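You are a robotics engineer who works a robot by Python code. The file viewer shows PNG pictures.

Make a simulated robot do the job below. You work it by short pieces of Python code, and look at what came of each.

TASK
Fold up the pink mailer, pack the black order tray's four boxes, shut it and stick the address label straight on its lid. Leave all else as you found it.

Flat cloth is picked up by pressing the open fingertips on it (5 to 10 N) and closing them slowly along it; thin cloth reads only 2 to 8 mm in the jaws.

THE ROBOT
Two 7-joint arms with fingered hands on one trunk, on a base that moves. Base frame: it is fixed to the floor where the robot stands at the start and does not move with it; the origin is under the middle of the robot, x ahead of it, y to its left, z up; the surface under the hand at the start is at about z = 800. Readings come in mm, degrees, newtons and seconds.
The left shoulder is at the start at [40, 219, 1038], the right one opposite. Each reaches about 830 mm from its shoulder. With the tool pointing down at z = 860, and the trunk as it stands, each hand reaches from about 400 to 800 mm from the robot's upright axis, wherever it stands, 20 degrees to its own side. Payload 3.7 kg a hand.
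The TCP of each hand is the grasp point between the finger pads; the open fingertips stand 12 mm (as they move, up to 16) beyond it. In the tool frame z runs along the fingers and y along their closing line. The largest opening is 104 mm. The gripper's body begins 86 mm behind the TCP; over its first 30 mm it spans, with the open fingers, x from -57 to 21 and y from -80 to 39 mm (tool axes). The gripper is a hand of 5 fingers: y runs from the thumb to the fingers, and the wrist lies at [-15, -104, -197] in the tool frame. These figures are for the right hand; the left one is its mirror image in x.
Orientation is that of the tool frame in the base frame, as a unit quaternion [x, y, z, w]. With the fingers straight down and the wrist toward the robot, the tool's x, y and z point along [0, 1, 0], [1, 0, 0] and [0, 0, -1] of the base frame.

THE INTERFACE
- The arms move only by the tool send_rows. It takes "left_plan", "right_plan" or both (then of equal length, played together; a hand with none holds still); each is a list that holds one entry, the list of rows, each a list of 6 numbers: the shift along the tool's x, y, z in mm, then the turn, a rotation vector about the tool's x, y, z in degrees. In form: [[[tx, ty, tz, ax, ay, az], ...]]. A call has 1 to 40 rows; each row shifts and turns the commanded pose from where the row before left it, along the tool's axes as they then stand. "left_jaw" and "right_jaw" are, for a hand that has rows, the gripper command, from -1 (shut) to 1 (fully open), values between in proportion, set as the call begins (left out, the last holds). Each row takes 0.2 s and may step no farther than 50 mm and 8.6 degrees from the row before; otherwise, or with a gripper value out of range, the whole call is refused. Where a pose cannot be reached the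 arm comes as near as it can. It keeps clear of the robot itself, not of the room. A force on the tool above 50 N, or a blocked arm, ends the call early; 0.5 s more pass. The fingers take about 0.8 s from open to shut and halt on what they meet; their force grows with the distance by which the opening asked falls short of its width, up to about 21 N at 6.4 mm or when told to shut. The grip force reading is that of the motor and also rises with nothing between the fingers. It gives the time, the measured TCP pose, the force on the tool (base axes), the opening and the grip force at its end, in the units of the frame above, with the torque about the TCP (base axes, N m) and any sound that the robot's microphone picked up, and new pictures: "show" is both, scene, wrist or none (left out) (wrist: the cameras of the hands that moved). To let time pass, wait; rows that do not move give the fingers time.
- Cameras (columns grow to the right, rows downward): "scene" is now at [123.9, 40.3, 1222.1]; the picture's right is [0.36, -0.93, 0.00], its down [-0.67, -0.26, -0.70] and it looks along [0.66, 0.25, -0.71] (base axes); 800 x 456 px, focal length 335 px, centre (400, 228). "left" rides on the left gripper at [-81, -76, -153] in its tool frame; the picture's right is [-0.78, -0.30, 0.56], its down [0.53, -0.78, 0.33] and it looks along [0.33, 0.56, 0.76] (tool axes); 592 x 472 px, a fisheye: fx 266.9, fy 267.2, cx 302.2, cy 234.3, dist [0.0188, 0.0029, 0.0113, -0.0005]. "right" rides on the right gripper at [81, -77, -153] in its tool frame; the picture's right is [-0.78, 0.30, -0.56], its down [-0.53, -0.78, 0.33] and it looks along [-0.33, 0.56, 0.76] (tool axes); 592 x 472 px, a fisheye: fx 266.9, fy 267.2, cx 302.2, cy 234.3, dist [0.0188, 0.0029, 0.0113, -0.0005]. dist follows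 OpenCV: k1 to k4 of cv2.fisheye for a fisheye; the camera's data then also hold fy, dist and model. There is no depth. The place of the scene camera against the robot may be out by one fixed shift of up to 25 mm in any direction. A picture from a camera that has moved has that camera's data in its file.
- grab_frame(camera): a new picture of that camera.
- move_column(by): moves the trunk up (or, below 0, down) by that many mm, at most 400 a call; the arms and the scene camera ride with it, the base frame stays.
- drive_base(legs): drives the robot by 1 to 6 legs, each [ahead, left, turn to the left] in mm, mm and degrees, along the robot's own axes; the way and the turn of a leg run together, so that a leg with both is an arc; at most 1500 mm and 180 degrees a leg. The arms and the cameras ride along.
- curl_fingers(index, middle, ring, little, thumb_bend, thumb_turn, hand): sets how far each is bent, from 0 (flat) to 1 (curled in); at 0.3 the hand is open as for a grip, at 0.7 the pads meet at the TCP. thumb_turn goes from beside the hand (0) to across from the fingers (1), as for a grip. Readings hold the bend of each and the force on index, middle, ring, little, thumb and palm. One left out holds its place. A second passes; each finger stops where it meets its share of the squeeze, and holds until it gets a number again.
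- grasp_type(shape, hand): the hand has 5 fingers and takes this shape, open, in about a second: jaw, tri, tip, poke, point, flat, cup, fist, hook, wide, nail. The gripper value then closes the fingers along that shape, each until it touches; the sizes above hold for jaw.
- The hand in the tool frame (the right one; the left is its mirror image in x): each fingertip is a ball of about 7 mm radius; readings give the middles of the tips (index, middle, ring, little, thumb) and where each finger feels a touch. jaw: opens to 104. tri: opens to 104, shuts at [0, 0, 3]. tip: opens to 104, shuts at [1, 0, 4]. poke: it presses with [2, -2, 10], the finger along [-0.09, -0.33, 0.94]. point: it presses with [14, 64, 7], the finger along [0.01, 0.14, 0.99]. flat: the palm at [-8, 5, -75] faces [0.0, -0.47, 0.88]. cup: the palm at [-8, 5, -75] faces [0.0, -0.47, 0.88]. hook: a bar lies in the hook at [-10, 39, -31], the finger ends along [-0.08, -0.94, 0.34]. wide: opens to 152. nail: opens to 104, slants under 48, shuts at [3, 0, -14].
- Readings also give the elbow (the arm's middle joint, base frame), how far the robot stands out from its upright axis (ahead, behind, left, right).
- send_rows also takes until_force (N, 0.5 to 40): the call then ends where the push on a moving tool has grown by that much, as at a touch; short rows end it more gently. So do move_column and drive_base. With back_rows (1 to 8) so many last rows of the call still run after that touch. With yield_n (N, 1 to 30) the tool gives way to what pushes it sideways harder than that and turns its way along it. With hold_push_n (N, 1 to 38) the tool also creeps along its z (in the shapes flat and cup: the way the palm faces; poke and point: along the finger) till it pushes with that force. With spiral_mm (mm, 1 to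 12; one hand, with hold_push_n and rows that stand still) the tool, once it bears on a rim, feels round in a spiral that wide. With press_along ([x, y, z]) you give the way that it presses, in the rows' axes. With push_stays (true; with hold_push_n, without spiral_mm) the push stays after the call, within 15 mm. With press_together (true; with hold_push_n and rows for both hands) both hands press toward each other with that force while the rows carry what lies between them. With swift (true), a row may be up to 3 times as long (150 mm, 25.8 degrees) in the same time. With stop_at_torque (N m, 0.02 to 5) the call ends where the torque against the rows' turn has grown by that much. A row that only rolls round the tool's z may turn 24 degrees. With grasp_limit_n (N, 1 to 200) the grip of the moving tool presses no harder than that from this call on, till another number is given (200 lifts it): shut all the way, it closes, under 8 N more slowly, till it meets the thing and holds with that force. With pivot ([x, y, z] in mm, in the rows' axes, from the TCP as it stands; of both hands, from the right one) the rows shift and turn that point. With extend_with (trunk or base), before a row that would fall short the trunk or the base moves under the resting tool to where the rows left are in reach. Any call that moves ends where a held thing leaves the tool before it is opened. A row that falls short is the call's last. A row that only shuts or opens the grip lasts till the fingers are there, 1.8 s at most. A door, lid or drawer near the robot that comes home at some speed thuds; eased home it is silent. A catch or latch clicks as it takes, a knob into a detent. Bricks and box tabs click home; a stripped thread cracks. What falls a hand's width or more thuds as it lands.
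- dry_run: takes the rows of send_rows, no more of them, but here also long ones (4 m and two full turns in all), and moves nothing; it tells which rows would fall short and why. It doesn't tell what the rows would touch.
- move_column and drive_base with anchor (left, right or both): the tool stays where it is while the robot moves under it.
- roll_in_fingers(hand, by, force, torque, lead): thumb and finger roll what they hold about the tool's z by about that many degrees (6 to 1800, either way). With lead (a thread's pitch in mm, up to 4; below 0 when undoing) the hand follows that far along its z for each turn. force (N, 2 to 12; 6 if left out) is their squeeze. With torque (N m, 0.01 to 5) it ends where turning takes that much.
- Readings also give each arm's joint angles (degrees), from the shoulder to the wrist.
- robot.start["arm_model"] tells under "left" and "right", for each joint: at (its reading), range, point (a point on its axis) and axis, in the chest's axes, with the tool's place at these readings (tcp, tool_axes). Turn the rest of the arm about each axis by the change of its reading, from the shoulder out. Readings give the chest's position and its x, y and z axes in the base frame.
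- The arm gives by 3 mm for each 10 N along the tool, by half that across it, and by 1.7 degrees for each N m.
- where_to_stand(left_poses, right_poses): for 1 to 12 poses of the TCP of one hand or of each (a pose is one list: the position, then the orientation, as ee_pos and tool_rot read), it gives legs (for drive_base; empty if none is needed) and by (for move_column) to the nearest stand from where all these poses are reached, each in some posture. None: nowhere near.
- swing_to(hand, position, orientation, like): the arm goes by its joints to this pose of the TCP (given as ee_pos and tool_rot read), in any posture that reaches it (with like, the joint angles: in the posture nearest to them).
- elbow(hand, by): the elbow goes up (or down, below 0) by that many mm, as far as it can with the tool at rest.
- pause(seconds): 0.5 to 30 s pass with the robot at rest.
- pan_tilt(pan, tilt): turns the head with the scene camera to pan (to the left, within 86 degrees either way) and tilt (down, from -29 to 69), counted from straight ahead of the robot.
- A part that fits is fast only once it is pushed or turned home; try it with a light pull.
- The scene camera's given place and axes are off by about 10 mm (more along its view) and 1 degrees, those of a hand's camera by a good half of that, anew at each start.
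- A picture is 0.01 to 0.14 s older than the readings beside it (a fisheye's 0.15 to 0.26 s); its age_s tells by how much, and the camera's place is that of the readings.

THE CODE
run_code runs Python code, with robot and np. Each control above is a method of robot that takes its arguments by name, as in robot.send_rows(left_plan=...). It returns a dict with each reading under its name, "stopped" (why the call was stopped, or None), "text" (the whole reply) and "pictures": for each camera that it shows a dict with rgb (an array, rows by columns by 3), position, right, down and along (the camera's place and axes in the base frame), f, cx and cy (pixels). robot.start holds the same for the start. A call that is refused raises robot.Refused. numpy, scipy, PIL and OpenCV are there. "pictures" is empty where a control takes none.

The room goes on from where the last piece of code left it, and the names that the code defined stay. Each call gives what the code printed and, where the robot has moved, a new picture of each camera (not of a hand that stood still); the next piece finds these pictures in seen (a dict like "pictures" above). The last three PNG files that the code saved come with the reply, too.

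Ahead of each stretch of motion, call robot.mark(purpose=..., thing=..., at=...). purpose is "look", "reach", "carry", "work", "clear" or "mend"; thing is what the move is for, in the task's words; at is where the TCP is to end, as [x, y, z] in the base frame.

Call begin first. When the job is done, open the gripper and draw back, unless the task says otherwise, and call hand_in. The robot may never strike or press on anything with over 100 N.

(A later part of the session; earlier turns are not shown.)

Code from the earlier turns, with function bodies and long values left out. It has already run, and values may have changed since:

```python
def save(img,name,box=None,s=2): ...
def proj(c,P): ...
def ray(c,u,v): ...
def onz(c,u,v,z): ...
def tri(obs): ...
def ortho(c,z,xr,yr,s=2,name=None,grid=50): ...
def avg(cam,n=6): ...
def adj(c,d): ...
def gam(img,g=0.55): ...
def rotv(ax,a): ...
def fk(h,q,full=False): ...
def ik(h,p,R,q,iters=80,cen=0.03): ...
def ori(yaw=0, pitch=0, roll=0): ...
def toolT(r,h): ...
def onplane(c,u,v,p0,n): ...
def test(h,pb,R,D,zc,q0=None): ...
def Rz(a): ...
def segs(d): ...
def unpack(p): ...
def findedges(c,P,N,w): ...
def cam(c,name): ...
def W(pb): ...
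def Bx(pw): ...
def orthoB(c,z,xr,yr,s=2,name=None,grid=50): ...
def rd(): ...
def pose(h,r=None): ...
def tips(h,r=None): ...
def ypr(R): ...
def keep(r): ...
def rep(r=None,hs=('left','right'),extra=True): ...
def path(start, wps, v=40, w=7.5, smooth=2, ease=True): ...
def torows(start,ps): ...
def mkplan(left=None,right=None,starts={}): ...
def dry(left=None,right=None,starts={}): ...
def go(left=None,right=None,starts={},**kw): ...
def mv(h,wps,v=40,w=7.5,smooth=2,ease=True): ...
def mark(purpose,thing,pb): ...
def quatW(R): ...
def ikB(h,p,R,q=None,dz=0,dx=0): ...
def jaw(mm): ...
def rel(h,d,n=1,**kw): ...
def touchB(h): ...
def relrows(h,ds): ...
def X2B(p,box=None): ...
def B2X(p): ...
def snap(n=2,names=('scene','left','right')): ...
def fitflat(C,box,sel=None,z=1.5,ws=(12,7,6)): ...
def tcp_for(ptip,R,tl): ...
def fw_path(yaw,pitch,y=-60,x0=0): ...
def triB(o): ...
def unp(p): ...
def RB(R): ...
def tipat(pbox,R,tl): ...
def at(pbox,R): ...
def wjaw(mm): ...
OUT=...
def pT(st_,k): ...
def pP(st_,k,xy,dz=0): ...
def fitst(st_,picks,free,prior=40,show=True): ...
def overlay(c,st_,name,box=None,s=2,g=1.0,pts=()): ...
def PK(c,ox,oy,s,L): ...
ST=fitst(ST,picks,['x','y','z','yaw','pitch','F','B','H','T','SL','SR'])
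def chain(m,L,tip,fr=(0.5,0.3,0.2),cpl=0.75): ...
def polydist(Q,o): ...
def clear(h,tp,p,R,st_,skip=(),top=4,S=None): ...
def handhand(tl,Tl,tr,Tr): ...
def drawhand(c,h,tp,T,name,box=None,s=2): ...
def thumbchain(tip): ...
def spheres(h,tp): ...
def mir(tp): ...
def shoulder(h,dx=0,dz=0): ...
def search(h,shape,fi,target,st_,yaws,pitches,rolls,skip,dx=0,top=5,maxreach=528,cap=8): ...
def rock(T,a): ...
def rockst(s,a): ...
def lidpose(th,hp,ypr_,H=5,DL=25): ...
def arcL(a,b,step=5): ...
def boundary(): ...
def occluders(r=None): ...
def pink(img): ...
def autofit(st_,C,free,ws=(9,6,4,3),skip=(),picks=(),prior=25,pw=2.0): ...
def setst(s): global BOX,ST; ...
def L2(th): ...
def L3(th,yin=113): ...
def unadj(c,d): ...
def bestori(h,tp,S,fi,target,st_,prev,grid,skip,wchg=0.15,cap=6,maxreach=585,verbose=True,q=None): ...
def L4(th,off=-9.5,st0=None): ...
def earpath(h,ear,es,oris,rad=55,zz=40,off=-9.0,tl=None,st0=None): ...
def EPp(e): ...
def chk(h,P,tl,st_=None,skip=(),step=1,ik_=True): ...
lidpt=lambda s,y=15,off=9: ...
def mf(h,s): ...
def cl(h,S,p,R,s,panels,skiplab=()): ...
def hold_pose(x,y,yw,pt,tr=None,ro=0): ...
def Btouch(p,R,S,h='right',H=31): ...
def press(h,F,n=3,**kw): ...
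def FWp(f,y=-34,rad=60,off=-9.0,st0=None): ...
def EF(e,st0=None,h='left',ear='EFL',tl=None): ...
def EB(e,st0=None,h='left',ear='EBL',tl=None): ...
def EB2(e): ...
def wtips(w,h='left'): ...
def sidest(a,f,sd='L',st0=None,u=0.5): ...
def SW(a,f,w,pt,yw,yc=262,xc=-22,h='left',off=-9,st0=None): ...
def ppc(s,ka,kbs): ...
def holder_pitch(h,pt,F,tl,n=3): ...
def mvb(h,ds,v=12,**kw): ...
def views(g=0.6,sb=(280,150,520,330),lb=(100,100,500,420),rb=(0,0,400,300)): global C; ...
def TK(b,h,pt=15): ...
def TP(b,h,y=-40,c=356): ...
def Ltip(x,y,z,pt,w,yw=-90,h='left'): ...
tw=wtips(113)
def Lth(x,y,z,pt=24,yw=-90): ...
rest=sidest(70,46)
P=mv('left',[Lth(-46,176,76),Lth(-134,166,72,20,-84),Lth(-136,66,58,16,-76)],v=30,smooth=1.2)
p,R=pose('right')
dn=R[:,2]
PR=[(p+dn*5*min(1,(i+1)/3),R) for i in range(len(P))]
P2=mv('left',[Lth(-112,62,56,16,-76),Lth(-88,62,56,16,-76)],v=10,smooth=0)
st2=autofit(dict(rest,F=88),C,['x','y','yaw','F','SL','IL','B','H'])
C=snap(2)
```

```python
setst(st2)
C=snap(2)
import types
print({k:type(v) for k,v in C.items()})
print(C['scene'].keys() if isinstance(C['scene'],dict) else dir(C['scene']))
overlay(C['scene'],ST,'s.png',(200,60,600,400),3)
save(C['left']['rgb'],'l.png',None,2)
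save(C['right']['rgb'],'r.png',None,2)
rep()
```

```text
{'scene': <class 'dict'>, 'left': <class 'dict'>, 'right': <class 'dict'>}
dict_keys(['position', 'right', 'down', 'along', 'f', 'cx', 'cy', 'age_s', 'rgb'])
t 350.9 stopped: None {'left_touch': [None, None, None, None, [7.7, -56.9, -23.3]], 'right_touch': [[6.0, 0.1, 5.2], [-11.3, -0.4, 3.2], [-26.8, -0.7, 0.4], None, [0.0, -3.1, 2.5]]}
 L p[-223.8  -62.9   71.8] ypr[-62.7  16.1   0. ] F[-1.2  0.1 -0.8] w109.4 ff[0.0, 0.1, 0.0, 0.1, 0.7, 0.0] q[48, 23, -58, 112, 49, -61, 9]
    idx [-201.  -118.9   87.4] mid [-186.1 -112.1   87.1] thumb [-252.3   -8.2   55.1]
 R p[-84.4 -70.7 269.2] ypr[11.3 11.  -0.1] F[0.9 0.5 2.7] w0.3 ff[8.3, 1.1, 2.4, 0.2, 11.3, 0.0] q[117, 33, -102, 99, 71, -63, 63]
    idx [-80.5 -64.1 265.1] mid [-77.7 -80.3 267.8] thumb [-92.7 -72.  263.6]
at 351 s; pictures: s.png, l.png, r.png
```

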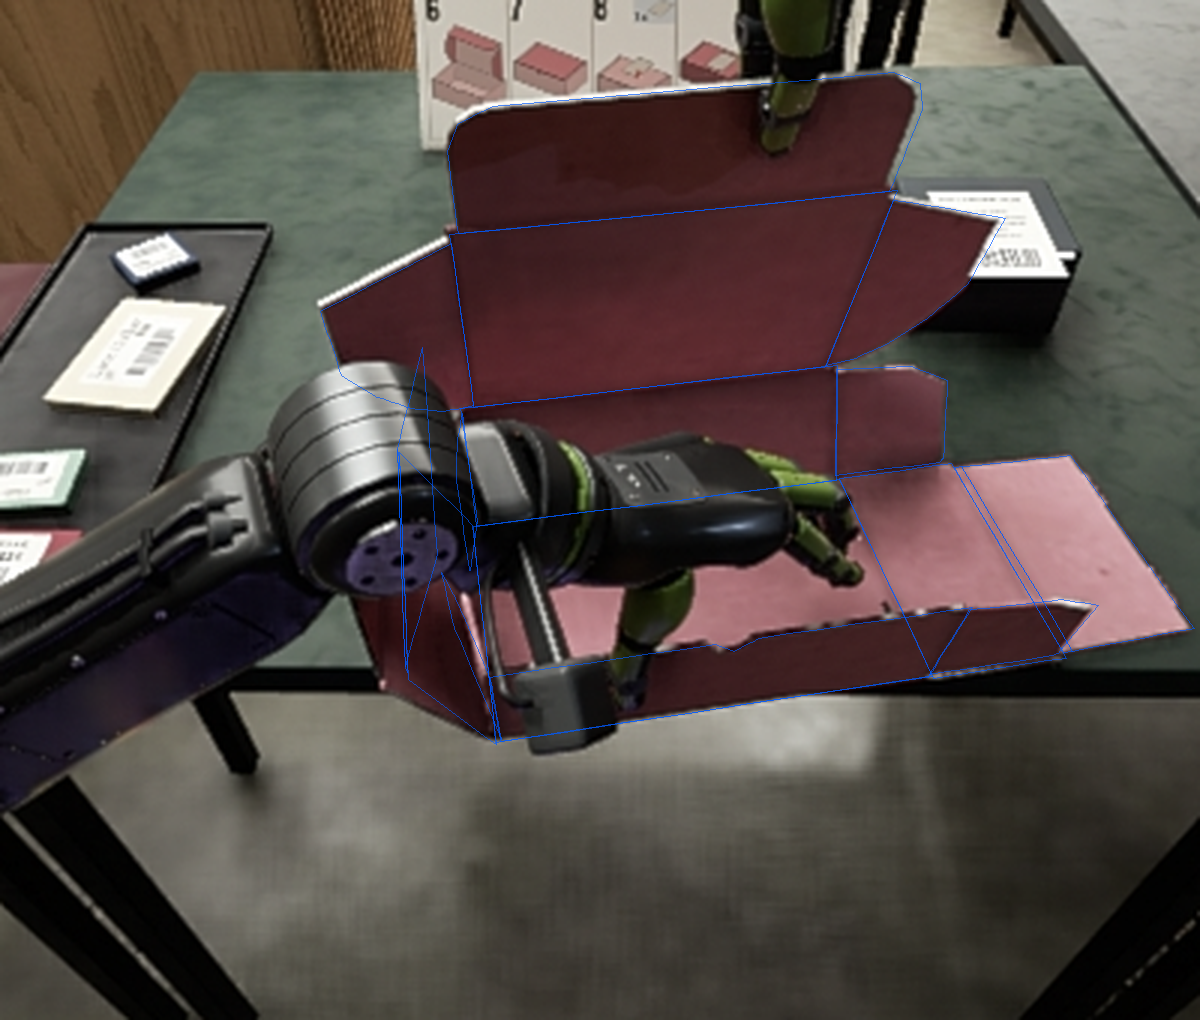

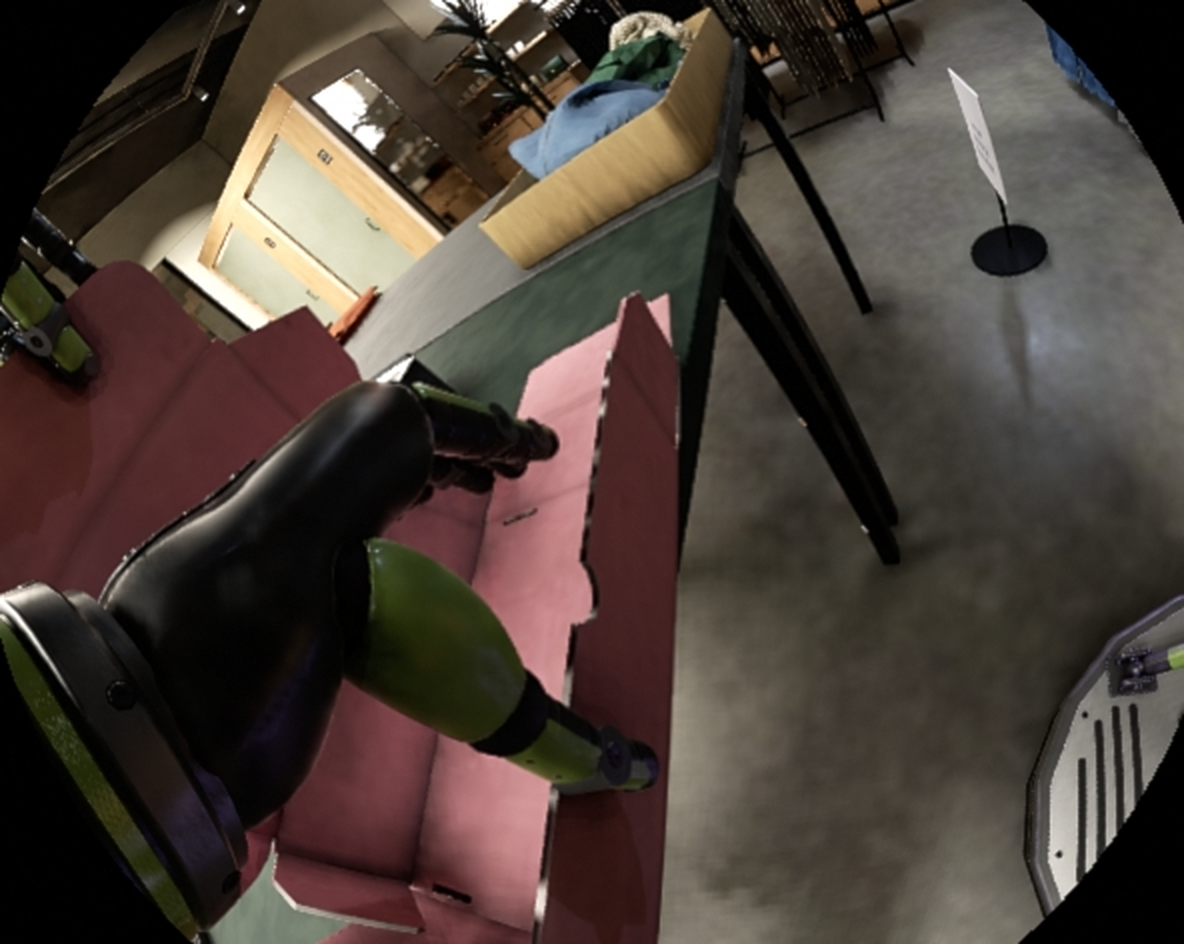

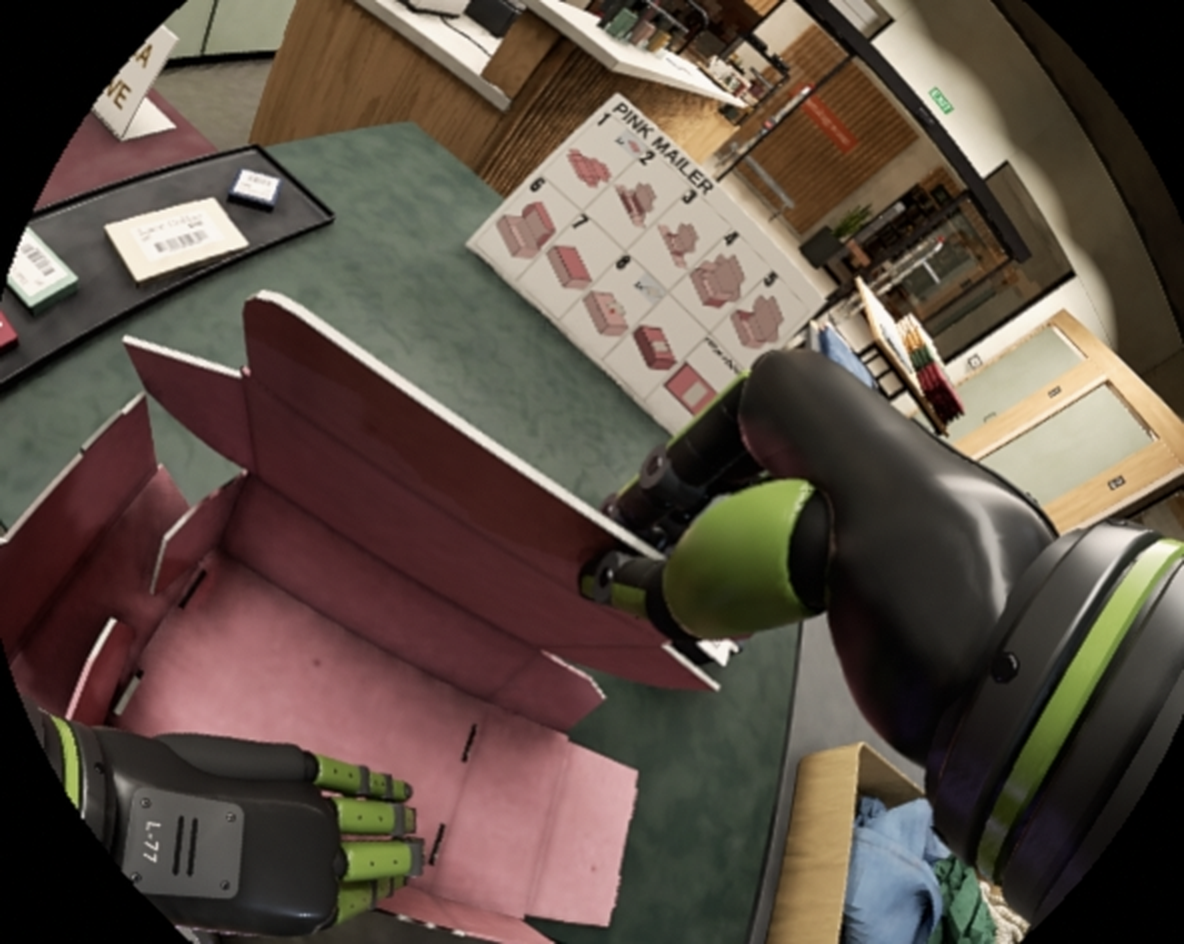

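```python
print(SW(60,45,116,40,-90))
print(X2B(pose('left')[0]), X2B(pose('right')[0]))
print(TP(66,41), ypr(TP(66,41)[1]))
print(wtips(110))
print(tips('left'))
print(clear('left',wtips(110),*pose('left'),ST))
print(ikB('left',*pose('left')))
print(sidest(90,90))
print(list(OUT.keys()))
for k in OUT: print(k, np.round(np.array(OUT[k]),1).tolist())
print([ (j['range']) for j in robot.start['arm_model']['left']['joints']] if 'joints' in robot.start['arm_model']['left'] else robot.start['arm_model']['left'])
```

```text
(array([-217.6,  156.5,   87.7]), array([[ 1. ,  0.1,  0.1],
       [ 0.2, -0.8, -0.6],
       [ 0. ,  0.6, -0.8]]), {'x': -147.8591822933936, 'y': -43.165309449967765, 'z': 2.0, 'yaw': 10.288666094440014, 'pitch': 0, 'roll': 0, 'F': 81.50596846551072, 'B': 65.74491045325044, 'H': 41.21507087877401, 'T': 0, 'EFL': 75, 'EBL': 85, 'DL': 12.5, 'SL': 60, 'UL': 22.5, 'IL': 22.5, 'EFR': 0, 'EBR': 0, 'DR': 0, 'SR': 0.0, 'UR': 0.0, 'IR': 0.0}, array([[ -6. ,  65.5,  -1.2],
       [ 11. ,  65.5,  -0.7],
       [ 28. ,  66.5,  -5.2],
       [ 43. ,  64.5, -20.2],
       [ -0. , -65.5,  -2.2]]))
[-356.8 -145.1   71.8] [-218.3 -127.8  269.2]
(array([-87.5, -72.9, 266.5]), array([[-0.2,  0.9,  0.3],
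       [ 1. ,  0.2,  0.1],
       [ 0. ,  0.3, -1. ]]), {'x': -147.8591822933936, 'y': -43.165309449967765, 'z': 2.0, 'yaw': 10.288666094440014, 'pitch': 0, 'roll': 0, 'F': 81.50596846551072, 'B': 66, 'H': 41, 'T': 0, 'EFL': 75, 'EBL': 85, 'DL': 12.5, 'SL': 62.787303528605506, 'UL': 23.0, 'IL': 23.0, 'EFR': 0, 'EBR': 0, 'DR': 0, 'SR': 0.0, 'UR': 0.0, 'IR': 0.0}) [10.3 17.   0. ]
[[ -6.   62.5   0.8]
 [ 11.   62.5   1.3]
 [ 28.   63.5  -3.2]
 [ 43.   61.5 -18.2]
 [ -0.  -62.5  -0.2]]
[[-201.  -118.9   87.4]
 [-186.1 -112.1   87.1]
 [-172.3 -104.2   91.1]
 [-161.   -90.3  109.4]
 [-252.3   -8.2   55.1]]
[(-4.9, 'F', 't2'), (29.5, 'IL', 'ring'), (47.5, 'base', 't3'), (54.1, 'EFR', 'i3')]
(array([ 51.6,  24.9, -61.8, 111.7,  50.6, -57.3,  10.9]), 'e   0 a  0 mar  32 q[ 52.  25. -62. 112.  51. -57.  11.] elb[-383.  343.  143.] wr[-282.   82.  232.]')
{'x': -147.8591822933936, 'y': -43.165309449967765, 'z': 2.0, 'yaw': 10.288666094440014, 'pitch': 0, 'roll': 0, 'F': 81.50596846551072, 'B': 65.74491045325044, 'H': 41.21507087877401, 'T': 0, 'EFL': 88, 'EBL': 88, 'DL': 12.5, 'SL': 90, 'UL': 45.0, 'IL': 45.0, 'EFR': 0, 'EBR': 0, 'DR': 0, 'SR': 0.0, 'UR': 0.0, 'IR': 0.0}
['base', 'F', 'B', 'H', 'T', 'EBL', 'EFL', 'DL', 'SL', 'UL', 'IL', 'EBR', 'EFR', 'DR', 'SR', 'UR', 'IR']
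base [[-80.0, -123.5], [80.0, -123.5], [80.0, 123.5], [-80.0, 123.5]]
F [[-80.0, -121.0], [-158.8, -121.0], [-158.8, -11.0], [-148.5, 0.0], [-158.8, 11.0], [-158.8, 121.0], [-80.0, 121.0]]
B [[80.0, -121.0], [159.3, -121.0], [159.3, 121.0], [80.0, 121.0]]
H [[159.3, -113.0], [313.3, -113.0], [313.3, 113.0], [159.3, 113.0]]
T [[313.3, -109.0], [365.0, -109.0], [380.0, -103.0], [387.3, -88.0], [387.3, 88.0], [380.0, 103.0], [365.0, 109.0], [313.3, 109.0]]
EBL [[83.3, 120.5], [83.3, 194.0], [86.0, 196.5], [140.5, 196.5], [153.0, 171.0], [156.5, 120.5]]
EFL [[-83.3, 120.5], [-83.3, 194.0], [-86.0, 196.5], [-140.5, 196.5], [-153.0, 171.0], [-156.5, 120.5]]
DL [[161.0, 113.0], [165.0, 132.0], [178.0, 150.0], [200.0, 168.0], [229.0, 182.8], [284.5, 182.8], [307.0, 113.0]]
SL [[-81.3, 123.5], [-81.3, 203.3], [81.3, 203.3], [81.3, 123.5]]
UL [[-77.5, 203.3], [-77.5, 209.0], [77.5, 209.0], [77.5, 203.3]]
IL [[-77.5, 209.0], [-74.5, 286.4], [74.5, 286.4], [77.5, 209.0]]
EBR [[83.3, -120.5], [83.3, -194.0], [86.0, -196.5], [140.5, -196.5], [153.0, -171.0], [156.5, -120.5]]
EFR [[-83.3, -120.5], [-83.3, -194.0], [-86.0, -196.5], [-140.5, -196.5], [-153.0, -171.0], [-156.5, -120.5]]
DR [[161.0, -113.0], [165.0, -132.0], [178.0, -150.0], [200.0, -168.0], [229.0, -182.8], [284.5, -182.8], [307.0, -113.0]]
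SR [[-81.3, -123.5], [-81.3, -203.3], [81.3, -203.3], [81.3, -123.5]]
UR [[-77.5, -203.3], [-77.5, -209.0], [77.5, -209.0], [77.5, -203.3]]
IR [[-77.5, -209.0], [-74.5, -286.4], [74.5, -286.4], [77.5, -209.0]]
{'at': [93.23, 55.42, -40.43, 110.88, 78.8, -115.21, 44.77], 'range': [[-66.0, 170.0], [-23.0, 147.0], [-147.0, 147.0], [2.0, 144.0], [-164.0, 164.0], [-115.0, 115.0], [-172.0, 172.0]], 'point': [[38.4, 149.6, 0.8], [38.4, 218.1, 0.9], [92.3, 296.4, 4.1], [227.9, 471.8, 27.4], [265.9, 424.8, 101.7], [316.6, 297.8, 246.4], [349.8, 297.8, 202.5]], 'axis': [[0.0, -1.0, -0.001], [-0.0579, -0.001, 0.9983], [-0.5666, -0.8233, -0.0337], [0.6632, -0.4314, -0.6116], [-0.255, 0.638, -0.7266], [-0.5614, -0.7095, -0.426], [-0.6037, -0.001, 0.7972]], 'slides': [False, False, False, False, False, False, False], 'tcp': [421.5, 283.0, 49.4], 'tool_axes': [[-0.0001, 1.0, 0.0013], [1.0, 0.0001, 0.0023], [0.0023, 0.0013, -1.0]]}
at 351 s; pictures: none, as the robot has not moved
```

```python
from scipy.spatial.transform import Rotation as Rot
def Ry(d): return Rot.from_euler('y',d,degrees=True).as_matrix()
def Rx(d): return Rot.from_euler('x',d,degrees=True).as_matrix()
def SW2(a,f,w,pt,yw=-90,ro=0,yc=266,xc=-25,B=None,H=None,sd='L',h='left',off=8.5,st0=None):
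    s=sidest(a,f,sd,st0)
    if B is not None: s['B']=B
    if H is not None: s['H']=H
    sg=1 if sd=='L' else -1
    R=RB(Ry(-ro)@ori(yw,pt,0))
    k='I'+sd
    p0=pP(s,k,(xc,sg*yc),0); n=pP(s,k,(xc,sg*yc),-1)-p0   # outer normal
    tl=wtips(w,h)
    p=p0+n*off-R@tl[1]
    # shift along n so that the deepest of first three tips is at off
    d=[(p+R@t-p0)@n for t in tl[:3]]
    p=p+n*(off-min(d))
    return p,R,s,tl
keys=[(60,45,130,45,66,41),(75,55,125,42,68,40),(82,65,110,38,74,39),(86,76,90,34,80,39),(88,88,80,30,82,39),(90,105,66,24,83,39),(90,125,50,16,83,39),(90,150,32,6,83,39),(90,178,8,0,83,39)]
for yw,ro in [(-90,0),(-90,15),(-80,10)]:
    print('---',yw,ro)
    for a,f,w,pt,B,H in keys:
        p,R,s,tl=SW2(a,f,w,pt,yw,ro,B=B,H=H)
        T=[np.round(B2X(p+R@t)).astype(int).tolist() for t in tl[[0,2,4]]]
        print((a,f),np.round(B2X(p)),T,clear('left',tl,p,R,s,top=4), ikB('left',p,R)[1][:18])
```

```text
--- -90 0
(60, 45) [-36. 205.  79.] [[-42, 158, 134], [-8, 160, 138], [-36, 261, 33]] [(-0.1, 'IL', 'm3'), (36.2, 'table', 't3'), (50.0, 'UL', 'm3'), (50.2, 'EFL', 'i3')] e   0 a  0 mar  41
(75, 55) [-36. 162.  84.] [[-42, 113, 134], [-8, 115, 138], [-36, 218, 41]] [(-0.1, 'IL', 'm3'), (38.7, 'table', 't3'), (43.6, 'DL', 'palm'), (49.1, 'EFL', 'i3')] e   0 a  0 mar  45
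(82, 65) [-36. 139.  87.] [[-42, 89, 125], [-8, 91, 129], [-36, 188, 49]] [(-0.1, 'IL', 'm3'), (23.8, 'DL', 'palm'), (43.3, 'table', 't3'), (48.8, 'SL', 't3')] e   0 a  0 mar  43
(86, 76) [-36. 120.  86.] [[-42, 75, 112], [-8, 76, 116], [-36, 162, 55]] [(-0.1, 'IL', 'm3'), (3.9, 'DL', 'palm'), (25.8, 'SL', 't3'), (28.9, 'EFL', 't3')] e   0 a  0 mar  42
(88, 88) [-36. 110.  79.] [[-42, 66, 99], [-8, 68, 103], [-36, 149, 52]] [(-0.1, 'IL', 'm3'), (0.9, 'DL', 'palm'), (14.9, 'SL', 't3'), (17.8, 'EFL', 't3')] e   0 a  0 mar  42
(90, 105) [-36. 101.  67.] [[-42, 62, 79], [-8, 63, 83], [-36, 136, 47]] [(-0.1, 'IL', 'm3'), (0.8, 'DL', 'palm'), (3.7, 'SL', 't3'), (5.0, 'EFL', 't3')] e   0 a  0 mar  42
(90, 125) [-36. 100.  55.] [[-42, 67, 59], [-8, 67, 63], [-36, 130, 42]] [(-3.1, 'DL', 'ring'), (-2.8, 'SL', 't3'), (-1.6, 'EFL', 't3'), (-0.1, 'IL', 'm3')] e   0 a  0 mar  43
(90, 150) [-36. 106.  41.] [[-42, 82, 39], [-8, 82, 43], [-36, 129, 35]] [(-3.8, 'DL', 'ring'), (-3.6, 'SL', 't3'), (-2.3, 'EFL', 't3'), (-0.1, 'IL', 'm3')] e   0 a  0 mar  44
(90, 178) [-36. 119.  30.] [[-42, 107, 26], [-8, 106, 30], [-36, 130, 27]] [(-2.4, 'DL', 'ring'), (-2.3, 'SL', 't3'), (-0.9, 'EFL', 't3'), (-0.4, 'IL', 'l3')] e   0 a  0 mar  44
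--- -90 15
(60, 45) [-21. 206.  78.] [[-42, 159, 130], [-10, 161, 142], [-9, 262, 33]] [(-0.1, 'IL', 'i3'), (25.4, 'table', 't3'), (46.1, 'UL', 'i3'), (46.7, 'EFL', 'i3')] e   0 a  0 mar  42
(75, 55) [-23. 164.  85.] [[-42, 115, 131], [-10, 117, 144], [-12, 220, 43]] [(-0.1, 'IL', 'i3'), (34.8, 'table', 't3'), (45.7, 'EFL', 'i3'), (46.8, 'UL', 'i3')] e   0 a  0 mar  43
(82, 65) [-26. 141.  88.] [[-42, 91, 123], [-10, 93, 135], [-16, 190, 51]] [(-0.1, 'IL', 'i3'), (31.7, 'DL', 'palm'), (42.8, 'table', 't3'), (46.7, 'UL', 'i3')] e   0 a  0 mar  40
(86, 76) [-29. 121.  88.] [[-42, 76, 112], [-10, 77, 124], [-21, 163, 57]] [(-0.1, 'IL', 'i3'), (13.9, 'DL', 'palm'), (26.8, 'SL', 't3'), (29.0, 'EFL', 't3')] e   0 a  0 mar  37
(88, 88) [-31. 110.  81.] [[-42, 67, 98], [-10, 68, 111], [-24, 150, 55]] [(-0.1, 'IL', 'i3'), (12.7, 'DL', 'palm'), (15.0, 'SL', 't3'), (17.7, 'EFL', 't3')] e   0 a  0 mar  36
(90, 105) [-33. 100.  68.] [[-42, 61, 79], [-10, 62, 91], [-27, 135, 49]] [(-0.1, 'IL', 'i3'), (2.7, 'SL', 't3'), (3.7, 'EFL', 't3'), (16.6, 'DL', 'palm')] e   0 a  0 mar  35
(90, 125) [-35.  98.  55.] [[-42, 65, 57], [-10, 65, 70], [-31, 128, 43]] [(-4.7, 'SL', 't3'), (-3.6, 'EFL', 't3'), (-0.1, 'IL', 'i3'), (10.9, 'UL', 't2')] e   0 a  0 mar  34
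(90, 150) [-36. 104.  39.] [[-42, 80, 35], [-10, 80, 48], [-35, 127, 33]] [(-5.3, 'SL', 't3'), (-4.0, 'EFL', 't3'), (-0.1, 'IL', 'i3'), (4.9, 'UL', 't1')] e   0 a  0 mar  33
(90, 178) [-37. 119.  27.] [[-42, 107, 21], [-10, 106, 34], [-36, 130, 24]] [(-2.4, 'SL', 't3'), (-1.1, 'EFL', 't3'), (-0.1, 'IL', 'i3'), (7.9, 'UL', 't1')] e   0 a  0 mar  33
--- -80 10
(60, 45) [-34. 206.  77.] [[-42, 158, 132], [-10, 166, 142], [-36, 261, 30]] [(-0.1, 'IL', 'i3'), (34.1, 'table', 't3'), (48.2, 'UL', 'i3'), (48.4, 'EFL', 'i3')] e   0 a  0 mar  38
(75, 55) [-36. 163.  84.] [[-42, 113, 134], [-10, 121, 143], [-38, 217, 40]] [(-0.1, 'IL', 'i3'), (38.3, 'table', 't3'), (48.6, 'EFL', 'i3'), (49.8, 'UL', 'i3')] e   0 a  0 mar  34
(82, 65) [-38. 138.  87.] [[-42, 88, 125], [-10, 96, 134], [-40, 187, 48]] [(-0.1, 'IL', 'i3'), (42.3, 'DL', 'palm'), (43.8, 'table', 't3'), (47.4, 'SL', 't3')] e   0 a  0 mar  31
(86, 76) [-39. 119.  87.] [[-42, 73, 113], [-10, 80, 122], [-41, 160, 54]] [(-0.1, 'IL', 'i3'), (23.6, 'SL', 't3'), (26.5, 'DL', 'palm'), (27.0, 'EFL', 't3')] e   0 a  0 mar  30
(88, 88) [-40. 108.  79.] [[-42, 64, 99], [-10, 71, 108], [-42, 146, 51]] [(-0.1, 'IL', 'i3'), (11.9, 'SL', 't3'), (15.1, 'EFL', 't3'), (24.5, 'DL', 'palm')] e   0 a  0 mar  30
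(90, 105) [-40.  98.  66.] [[-42, 59, 78], [-9, 65, 88], [-43, 133, 45]] [(-0.1, 'IL', 'i3'), (0.3, 'SL', 't3'), (1.7, 'EFL', 't3'), (16.4, 'UL', 't2')] e   0 a  0 mar  30
(90, 125) [-41.  97.  52.] [[-42, 64, 57], [-9, 70, 66], [-44, 127, 39]] [(-5.9, 'SL', 't3'), (-4.4, 'EFL', 't3'), (-0.1, 'IL', 'i3'), (9.1, 'UL', 't1')] e   0 a  0 mar  30
(90, 150) [-40. 104.  38.] [[-42, 79, 36], [-9, 85, 46], [-43, 126, 31]] [(-6.2, 'SL', 't3'), (-4.6, 'EFL', 't3'), (-0.1, 'IL', 'm3'), (3.4, 'UL', 't1')] e   0 a  0 mar  31
(90, 178) [-38. 115.  28.] [[-42, 103, 23], [-9, 108, 33], [-40, 126, 24]] [(-6.3, 'SL', 't3'), (-4.8, 'EFL', 't3'), (-4.1, 'IL', 'l3'), (4.6, 'UL', 't1')] e   0 a  0 mar  32
at 351 s; pictures: none, as the robot has not moved
```

```python
def PB(x,y,z,yw,pt,ro=0): return (X2B([x,y,z]), RB(Ry(-ro)@ori(yw,pt,0)))
print(B2X(pose('left')[0]))
p5,R5,s5,tl5=SW2(60,45,110,45,-90,9,xc=-27,off=22)
print(B2X(p5))
wps=[PB(-100,10,90,-76,24),PB(-110,110,128,-85,42,2),PB(-92,190,130,-90,45,6),PB(-50,220,100,-90,45,9),(p5,R5)]
P=path(pose('left'),wps,v=30)
s0=dict(ST); s0.update(SL=60)
r=chk('left',P,wtips(110),s0)
```

```text
[-78.3  -5.9  71.8]
[-31.1 216.   93.1]
0 [-234.  -58.   79.] [(3.1, 'F', 't2'), (29.7, 'IL', 'ring')] e   0 a  0 mar  29 q[ 49.  27. -60. 115.  51. -55.   9.] e
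1 [-249.  -44.   92.] [(13.0, 'F', 't3'), (23.0, 'IL', 'ring')] e   0 a  0 mar  24 q[ 46.  33. -58. 120.  54. -48.   6.] e
2 [-257.  -20.  102.] [(13.1, 'F', 't3'), (15.3, 'IL', 'palm')] e   0 a  0 mar  21 q[ 43.  40. -56. 123.  62. -41.  -2.] e
3 [-264.    5.  112.] [(12.6, 'F', 't3'), (13.4, 'EFL', 't3')] e   0 a  0 mar  20 q[ 41.  47. -54. 124.  75. -33. -15.] e
4 [-271.   30.  122.] [(21.4, 'F', 't3'), (22.1, 'EFL', 't3')] e   0 a  0 mar  20 q[ 33.  51. -46. 124.  92. -32. -33.] e
5 [-275.   56.  128.] [(23.5, 'SL', 't3'), (23.9, 'IL', 't3')] e   0 a  0 mar  21 q[ 20.  46. -28. 123. 101. -43. -46.] e
6 [-274.   83.  129.] [(29.2, 'IL', 't3'), (29.3, 'UL', 't3')] e   0 a  0 mar  23 q[ 13.  39. -13. 121. 103. -56. -53.] e
7 [-273.  111.  130.] [(21.8, 'IL', 'm3'), (48.5, 'UL', 't3')] e   0 a  0 mar  26 q[ 10.  35.  -4. 118. 106. -66. -58.] e
8 [-265.  134.  124.] [(10.6, 'IL', 'm3'), (66.6, 'UL', 't3')] e   0 a  0 mar  30 q[ 10.  34.  -1. 114. 109. -71. -63.] e
9 [-249.  151.  110.] [(13.1, 'IL', 'i3'), (68.4, 'UL', 'i3')] e   0 a  0 mar  36 q[ 11.  34.  -0. 108. 110. -74. -68.] e
10 [-230.  163.   98.] [(17.4, 'IL', 'i3'), (54.4, 'table', 't3')] e   0 a  0 mar  39 q[ 13.  33.  -1. 102. 111. -76. -73.] e
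11 [-217.  164.   93.] [(14.4, 'IL', 'i3'), (44.7, 'table', 't3')] e   0 a  0 mar  39 q[ 16.  33.  -2.  99. 110. -76. -74.] e
at 351 s; pictures: none, as the robot has not moved
```

```python
mark('reach','left side wall of the pink mailer',p5)
wps=[PB(-102,10,90,-76,24),PB(-114,110,132,-85,42,2),PB(-96,192,136,-90,45,6),PB(-52,222,104,-90,45,9),(p5,R5)]
r=go(left=path(pose('left'),wps,v=30))
rep()
C=snap(2)
overlay(C['scene'],s0,'s.png',(200,60,600,400),3)
overlay(C['left'],s0,'l.png',None,2)
overlay(C['right'],s0,'r.png',None,2)
```

```text
t 354.5 stopped: None {'right_touch': [[5.4, -0.1, 5.4], [-10.9, -1.2, 2.5], [-27.7, -1.3, 1.5], None, [-0.2, -3.2, 2.8]]}
 L p[-220.1  165.6   94.6] ypr[-79.7  44.8   9.1] F[-0.1 -0.5  0.2] w109.2 ff[0.1, 0.0, 0.1, 0.0, 0.1, 0.1] q[22, 52, -25, 100, 132, -58, -86]
    idx [-223.8  118.8  135.8] mid [-207.9  120.9  138.5] thumb [-221.6  212.2   50.9]
 R p[-85.3 -70.4 269.4] ypr[11.3 10.8 -0.1] F[ 0.1 -1.6  1.9] w0.3 ff[7.7, 1.2, 2.4, 0.2, 11.0, 0.0] q[117, 33, -102, 99, 71, -63, 63]
    idx [-81.  -62.5 264.9] mid [-78.7 -80.1 267.9] thumb [-92.9 -71.4 263.8]
at 354 s; pictures: scene, left, s.png, l.png, r.png
```

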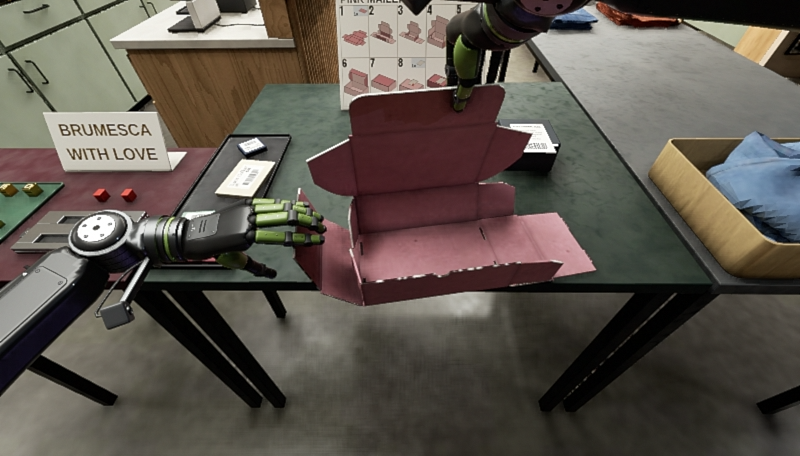

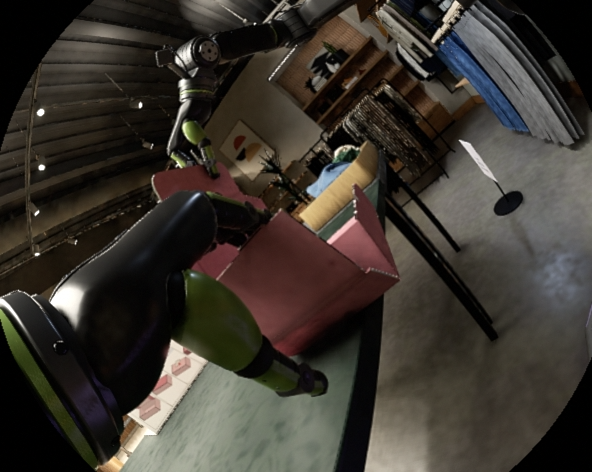

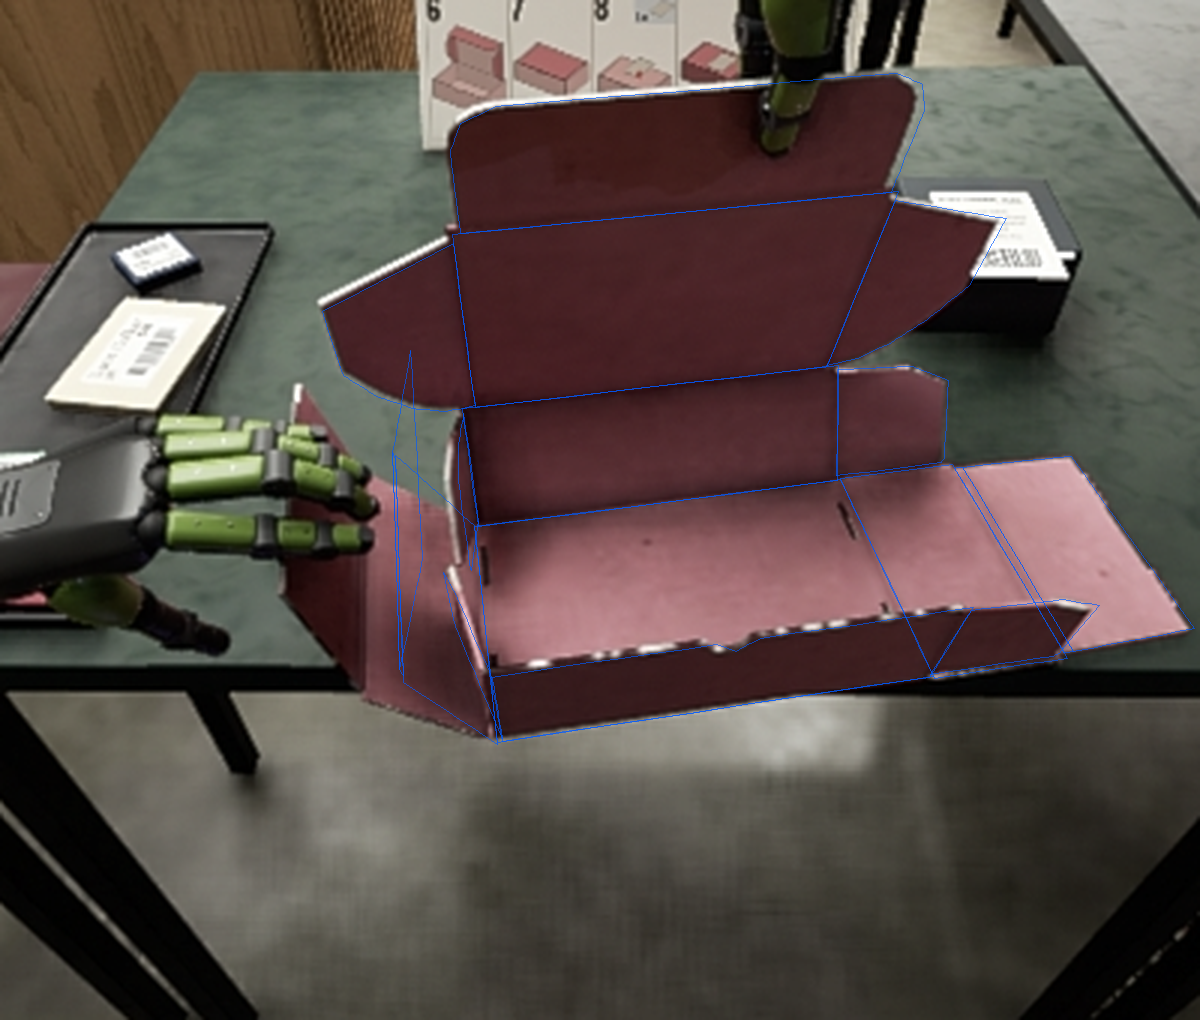

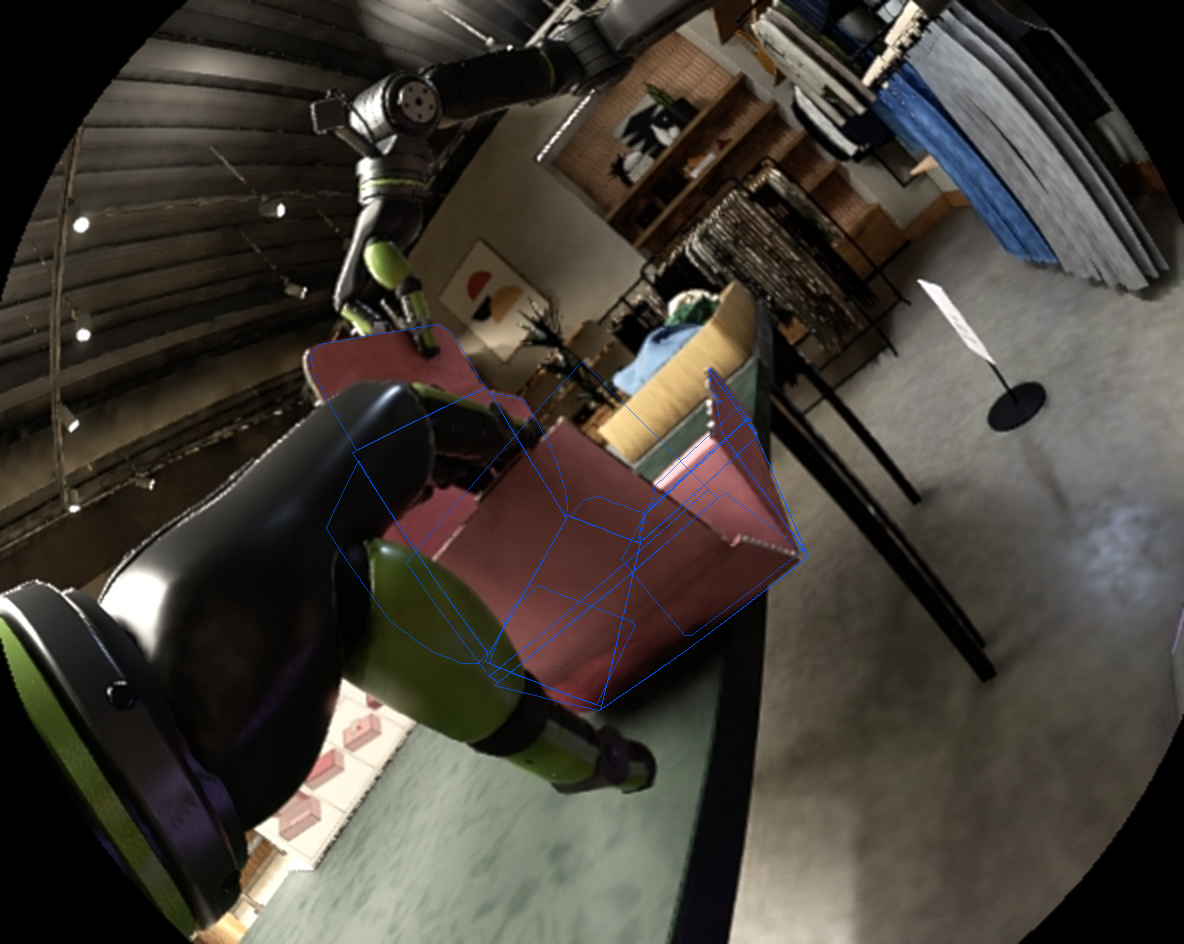

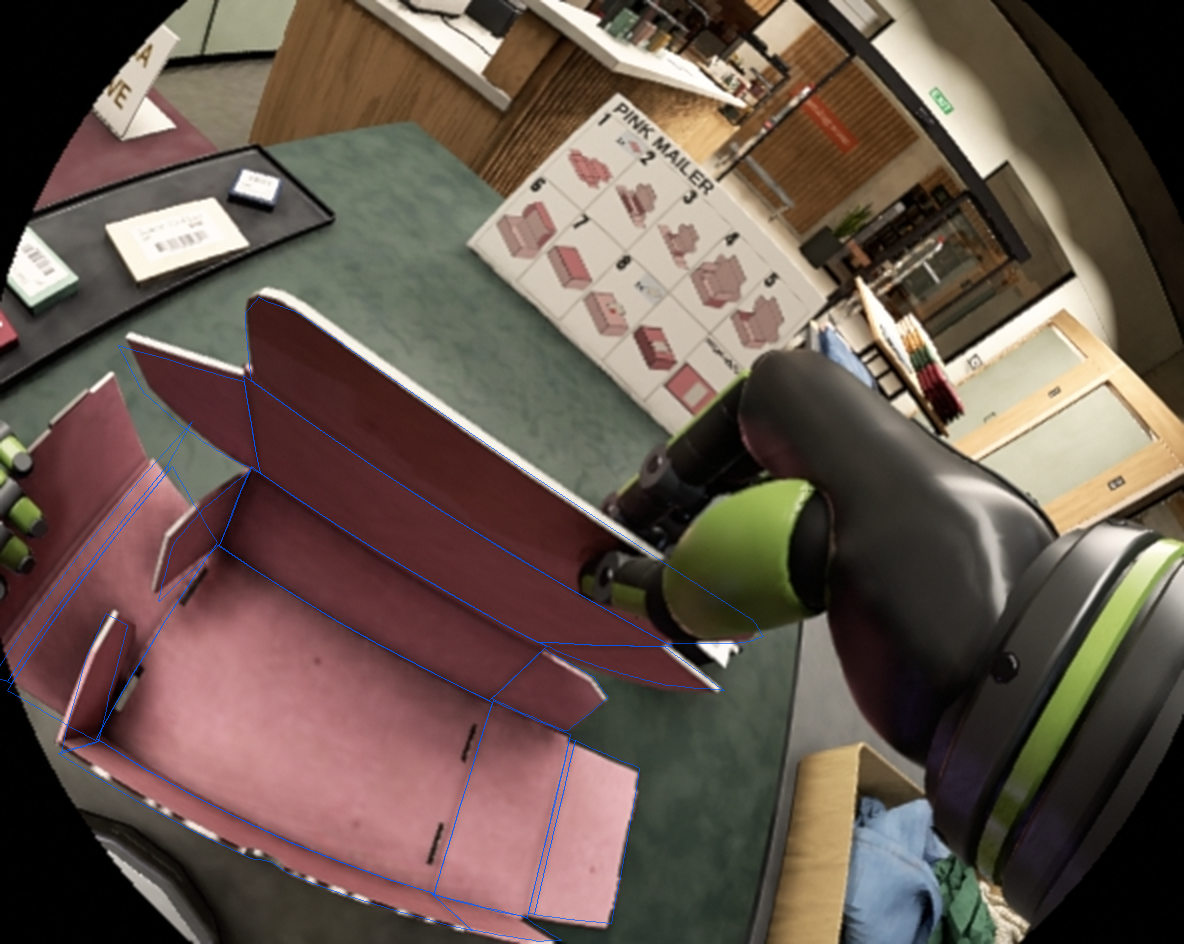

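```python
picks=PK(C['scene'],200,60,3,[('IL',(74.5,286.4),(299,386)),('IL',(-74.5,286.4),(281,592)),('SL',(-81.3,203.3),(362,692)),('F',(-158.8,121),(492,668)),('F',(-80,121),(497,738))])
picks+=PK(C['right'],0,0,2,[('IL',(74.5,286.4),(112,373)),('SL',(81.3,203.3),(152,460)),('F',(-158.8,121),(61,742))])
picks+=PK(C['left'],0,0,2,[('IL',(-74.5,286.4),(561,419)),('SL',(-81.3,203.3),(735,541))])
s1=dict(ST); s1.update(SL=45,UL=18,IL=18)
s1=fitst(s1,picks,['SL','UL','IL','F'])
s2=autofit(s1,C,['x','y','yaw','F','B','H','SL','UL','IL','EFL','EBL'],picks=picks)
print(s2)
overlay(C['scene'],s2,'s.png',(200,60,600,400),3)
overlay(C['right'],s2,'r.png',None,2)
print([np.round(B2X(t)) for t in tips('left')], np.round(B2X(pP(s2,'IL',(-27,286.4)))))
```

```text
{'SL': 43.0, 'UL': 22.9, 'IL': 8.0, 'F': 85.4} res [0.5 2.6 5.  0.7 2.1 1.3 1.  1.6 8.2 9. ]
{'x': (-147.2, 0.3), 'y': (-41.4, 0.4), 'yaw': (9.5, 0.1), 'F': (83.1, 0.3), 'B': (67.7, 0.8), 'H': (38.5, 1.2), 'SL': (43.6, 0.4), 'UL': (11.3, 12.6), 'IL': (20.5, 13.1), 'EFL': (79.9, 1.0), 'EBL': (85.0, 25.0)} [69, 50, 116] med 0.59
{'x': -147.24625064153264, 'y': -41.42608634142623, 'z': 2.0, 'yaw': 9.535940471451084, 'pitch': 0, 'roll': 0, 'F': 83.13219933725634, 'B': 67.7065335913142, 'H': 38.480177130800506, 'T': 0, 'EFL': 79.85221111930281, 'EBL': 85.0, 'DL': 12.5, 'SL': 43.5690543835972, 'UL': 11.329536710070911, 'IL': 20.49868116976829, 'EFR': 0, 'EBR': 0, 'DR': 0, 'SR': 0.0, 'UR': 0.0, 'IR': 0.0}
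[array([-46., 173., 136.]), array([-30., 172., 139.]), array([-15., 174., 145.]), array([ -0., 190., 159.]), array([-27., 264.,  51.])] [-23. 206. 137.]
at 354 s; pictures: s.png, r.png
```

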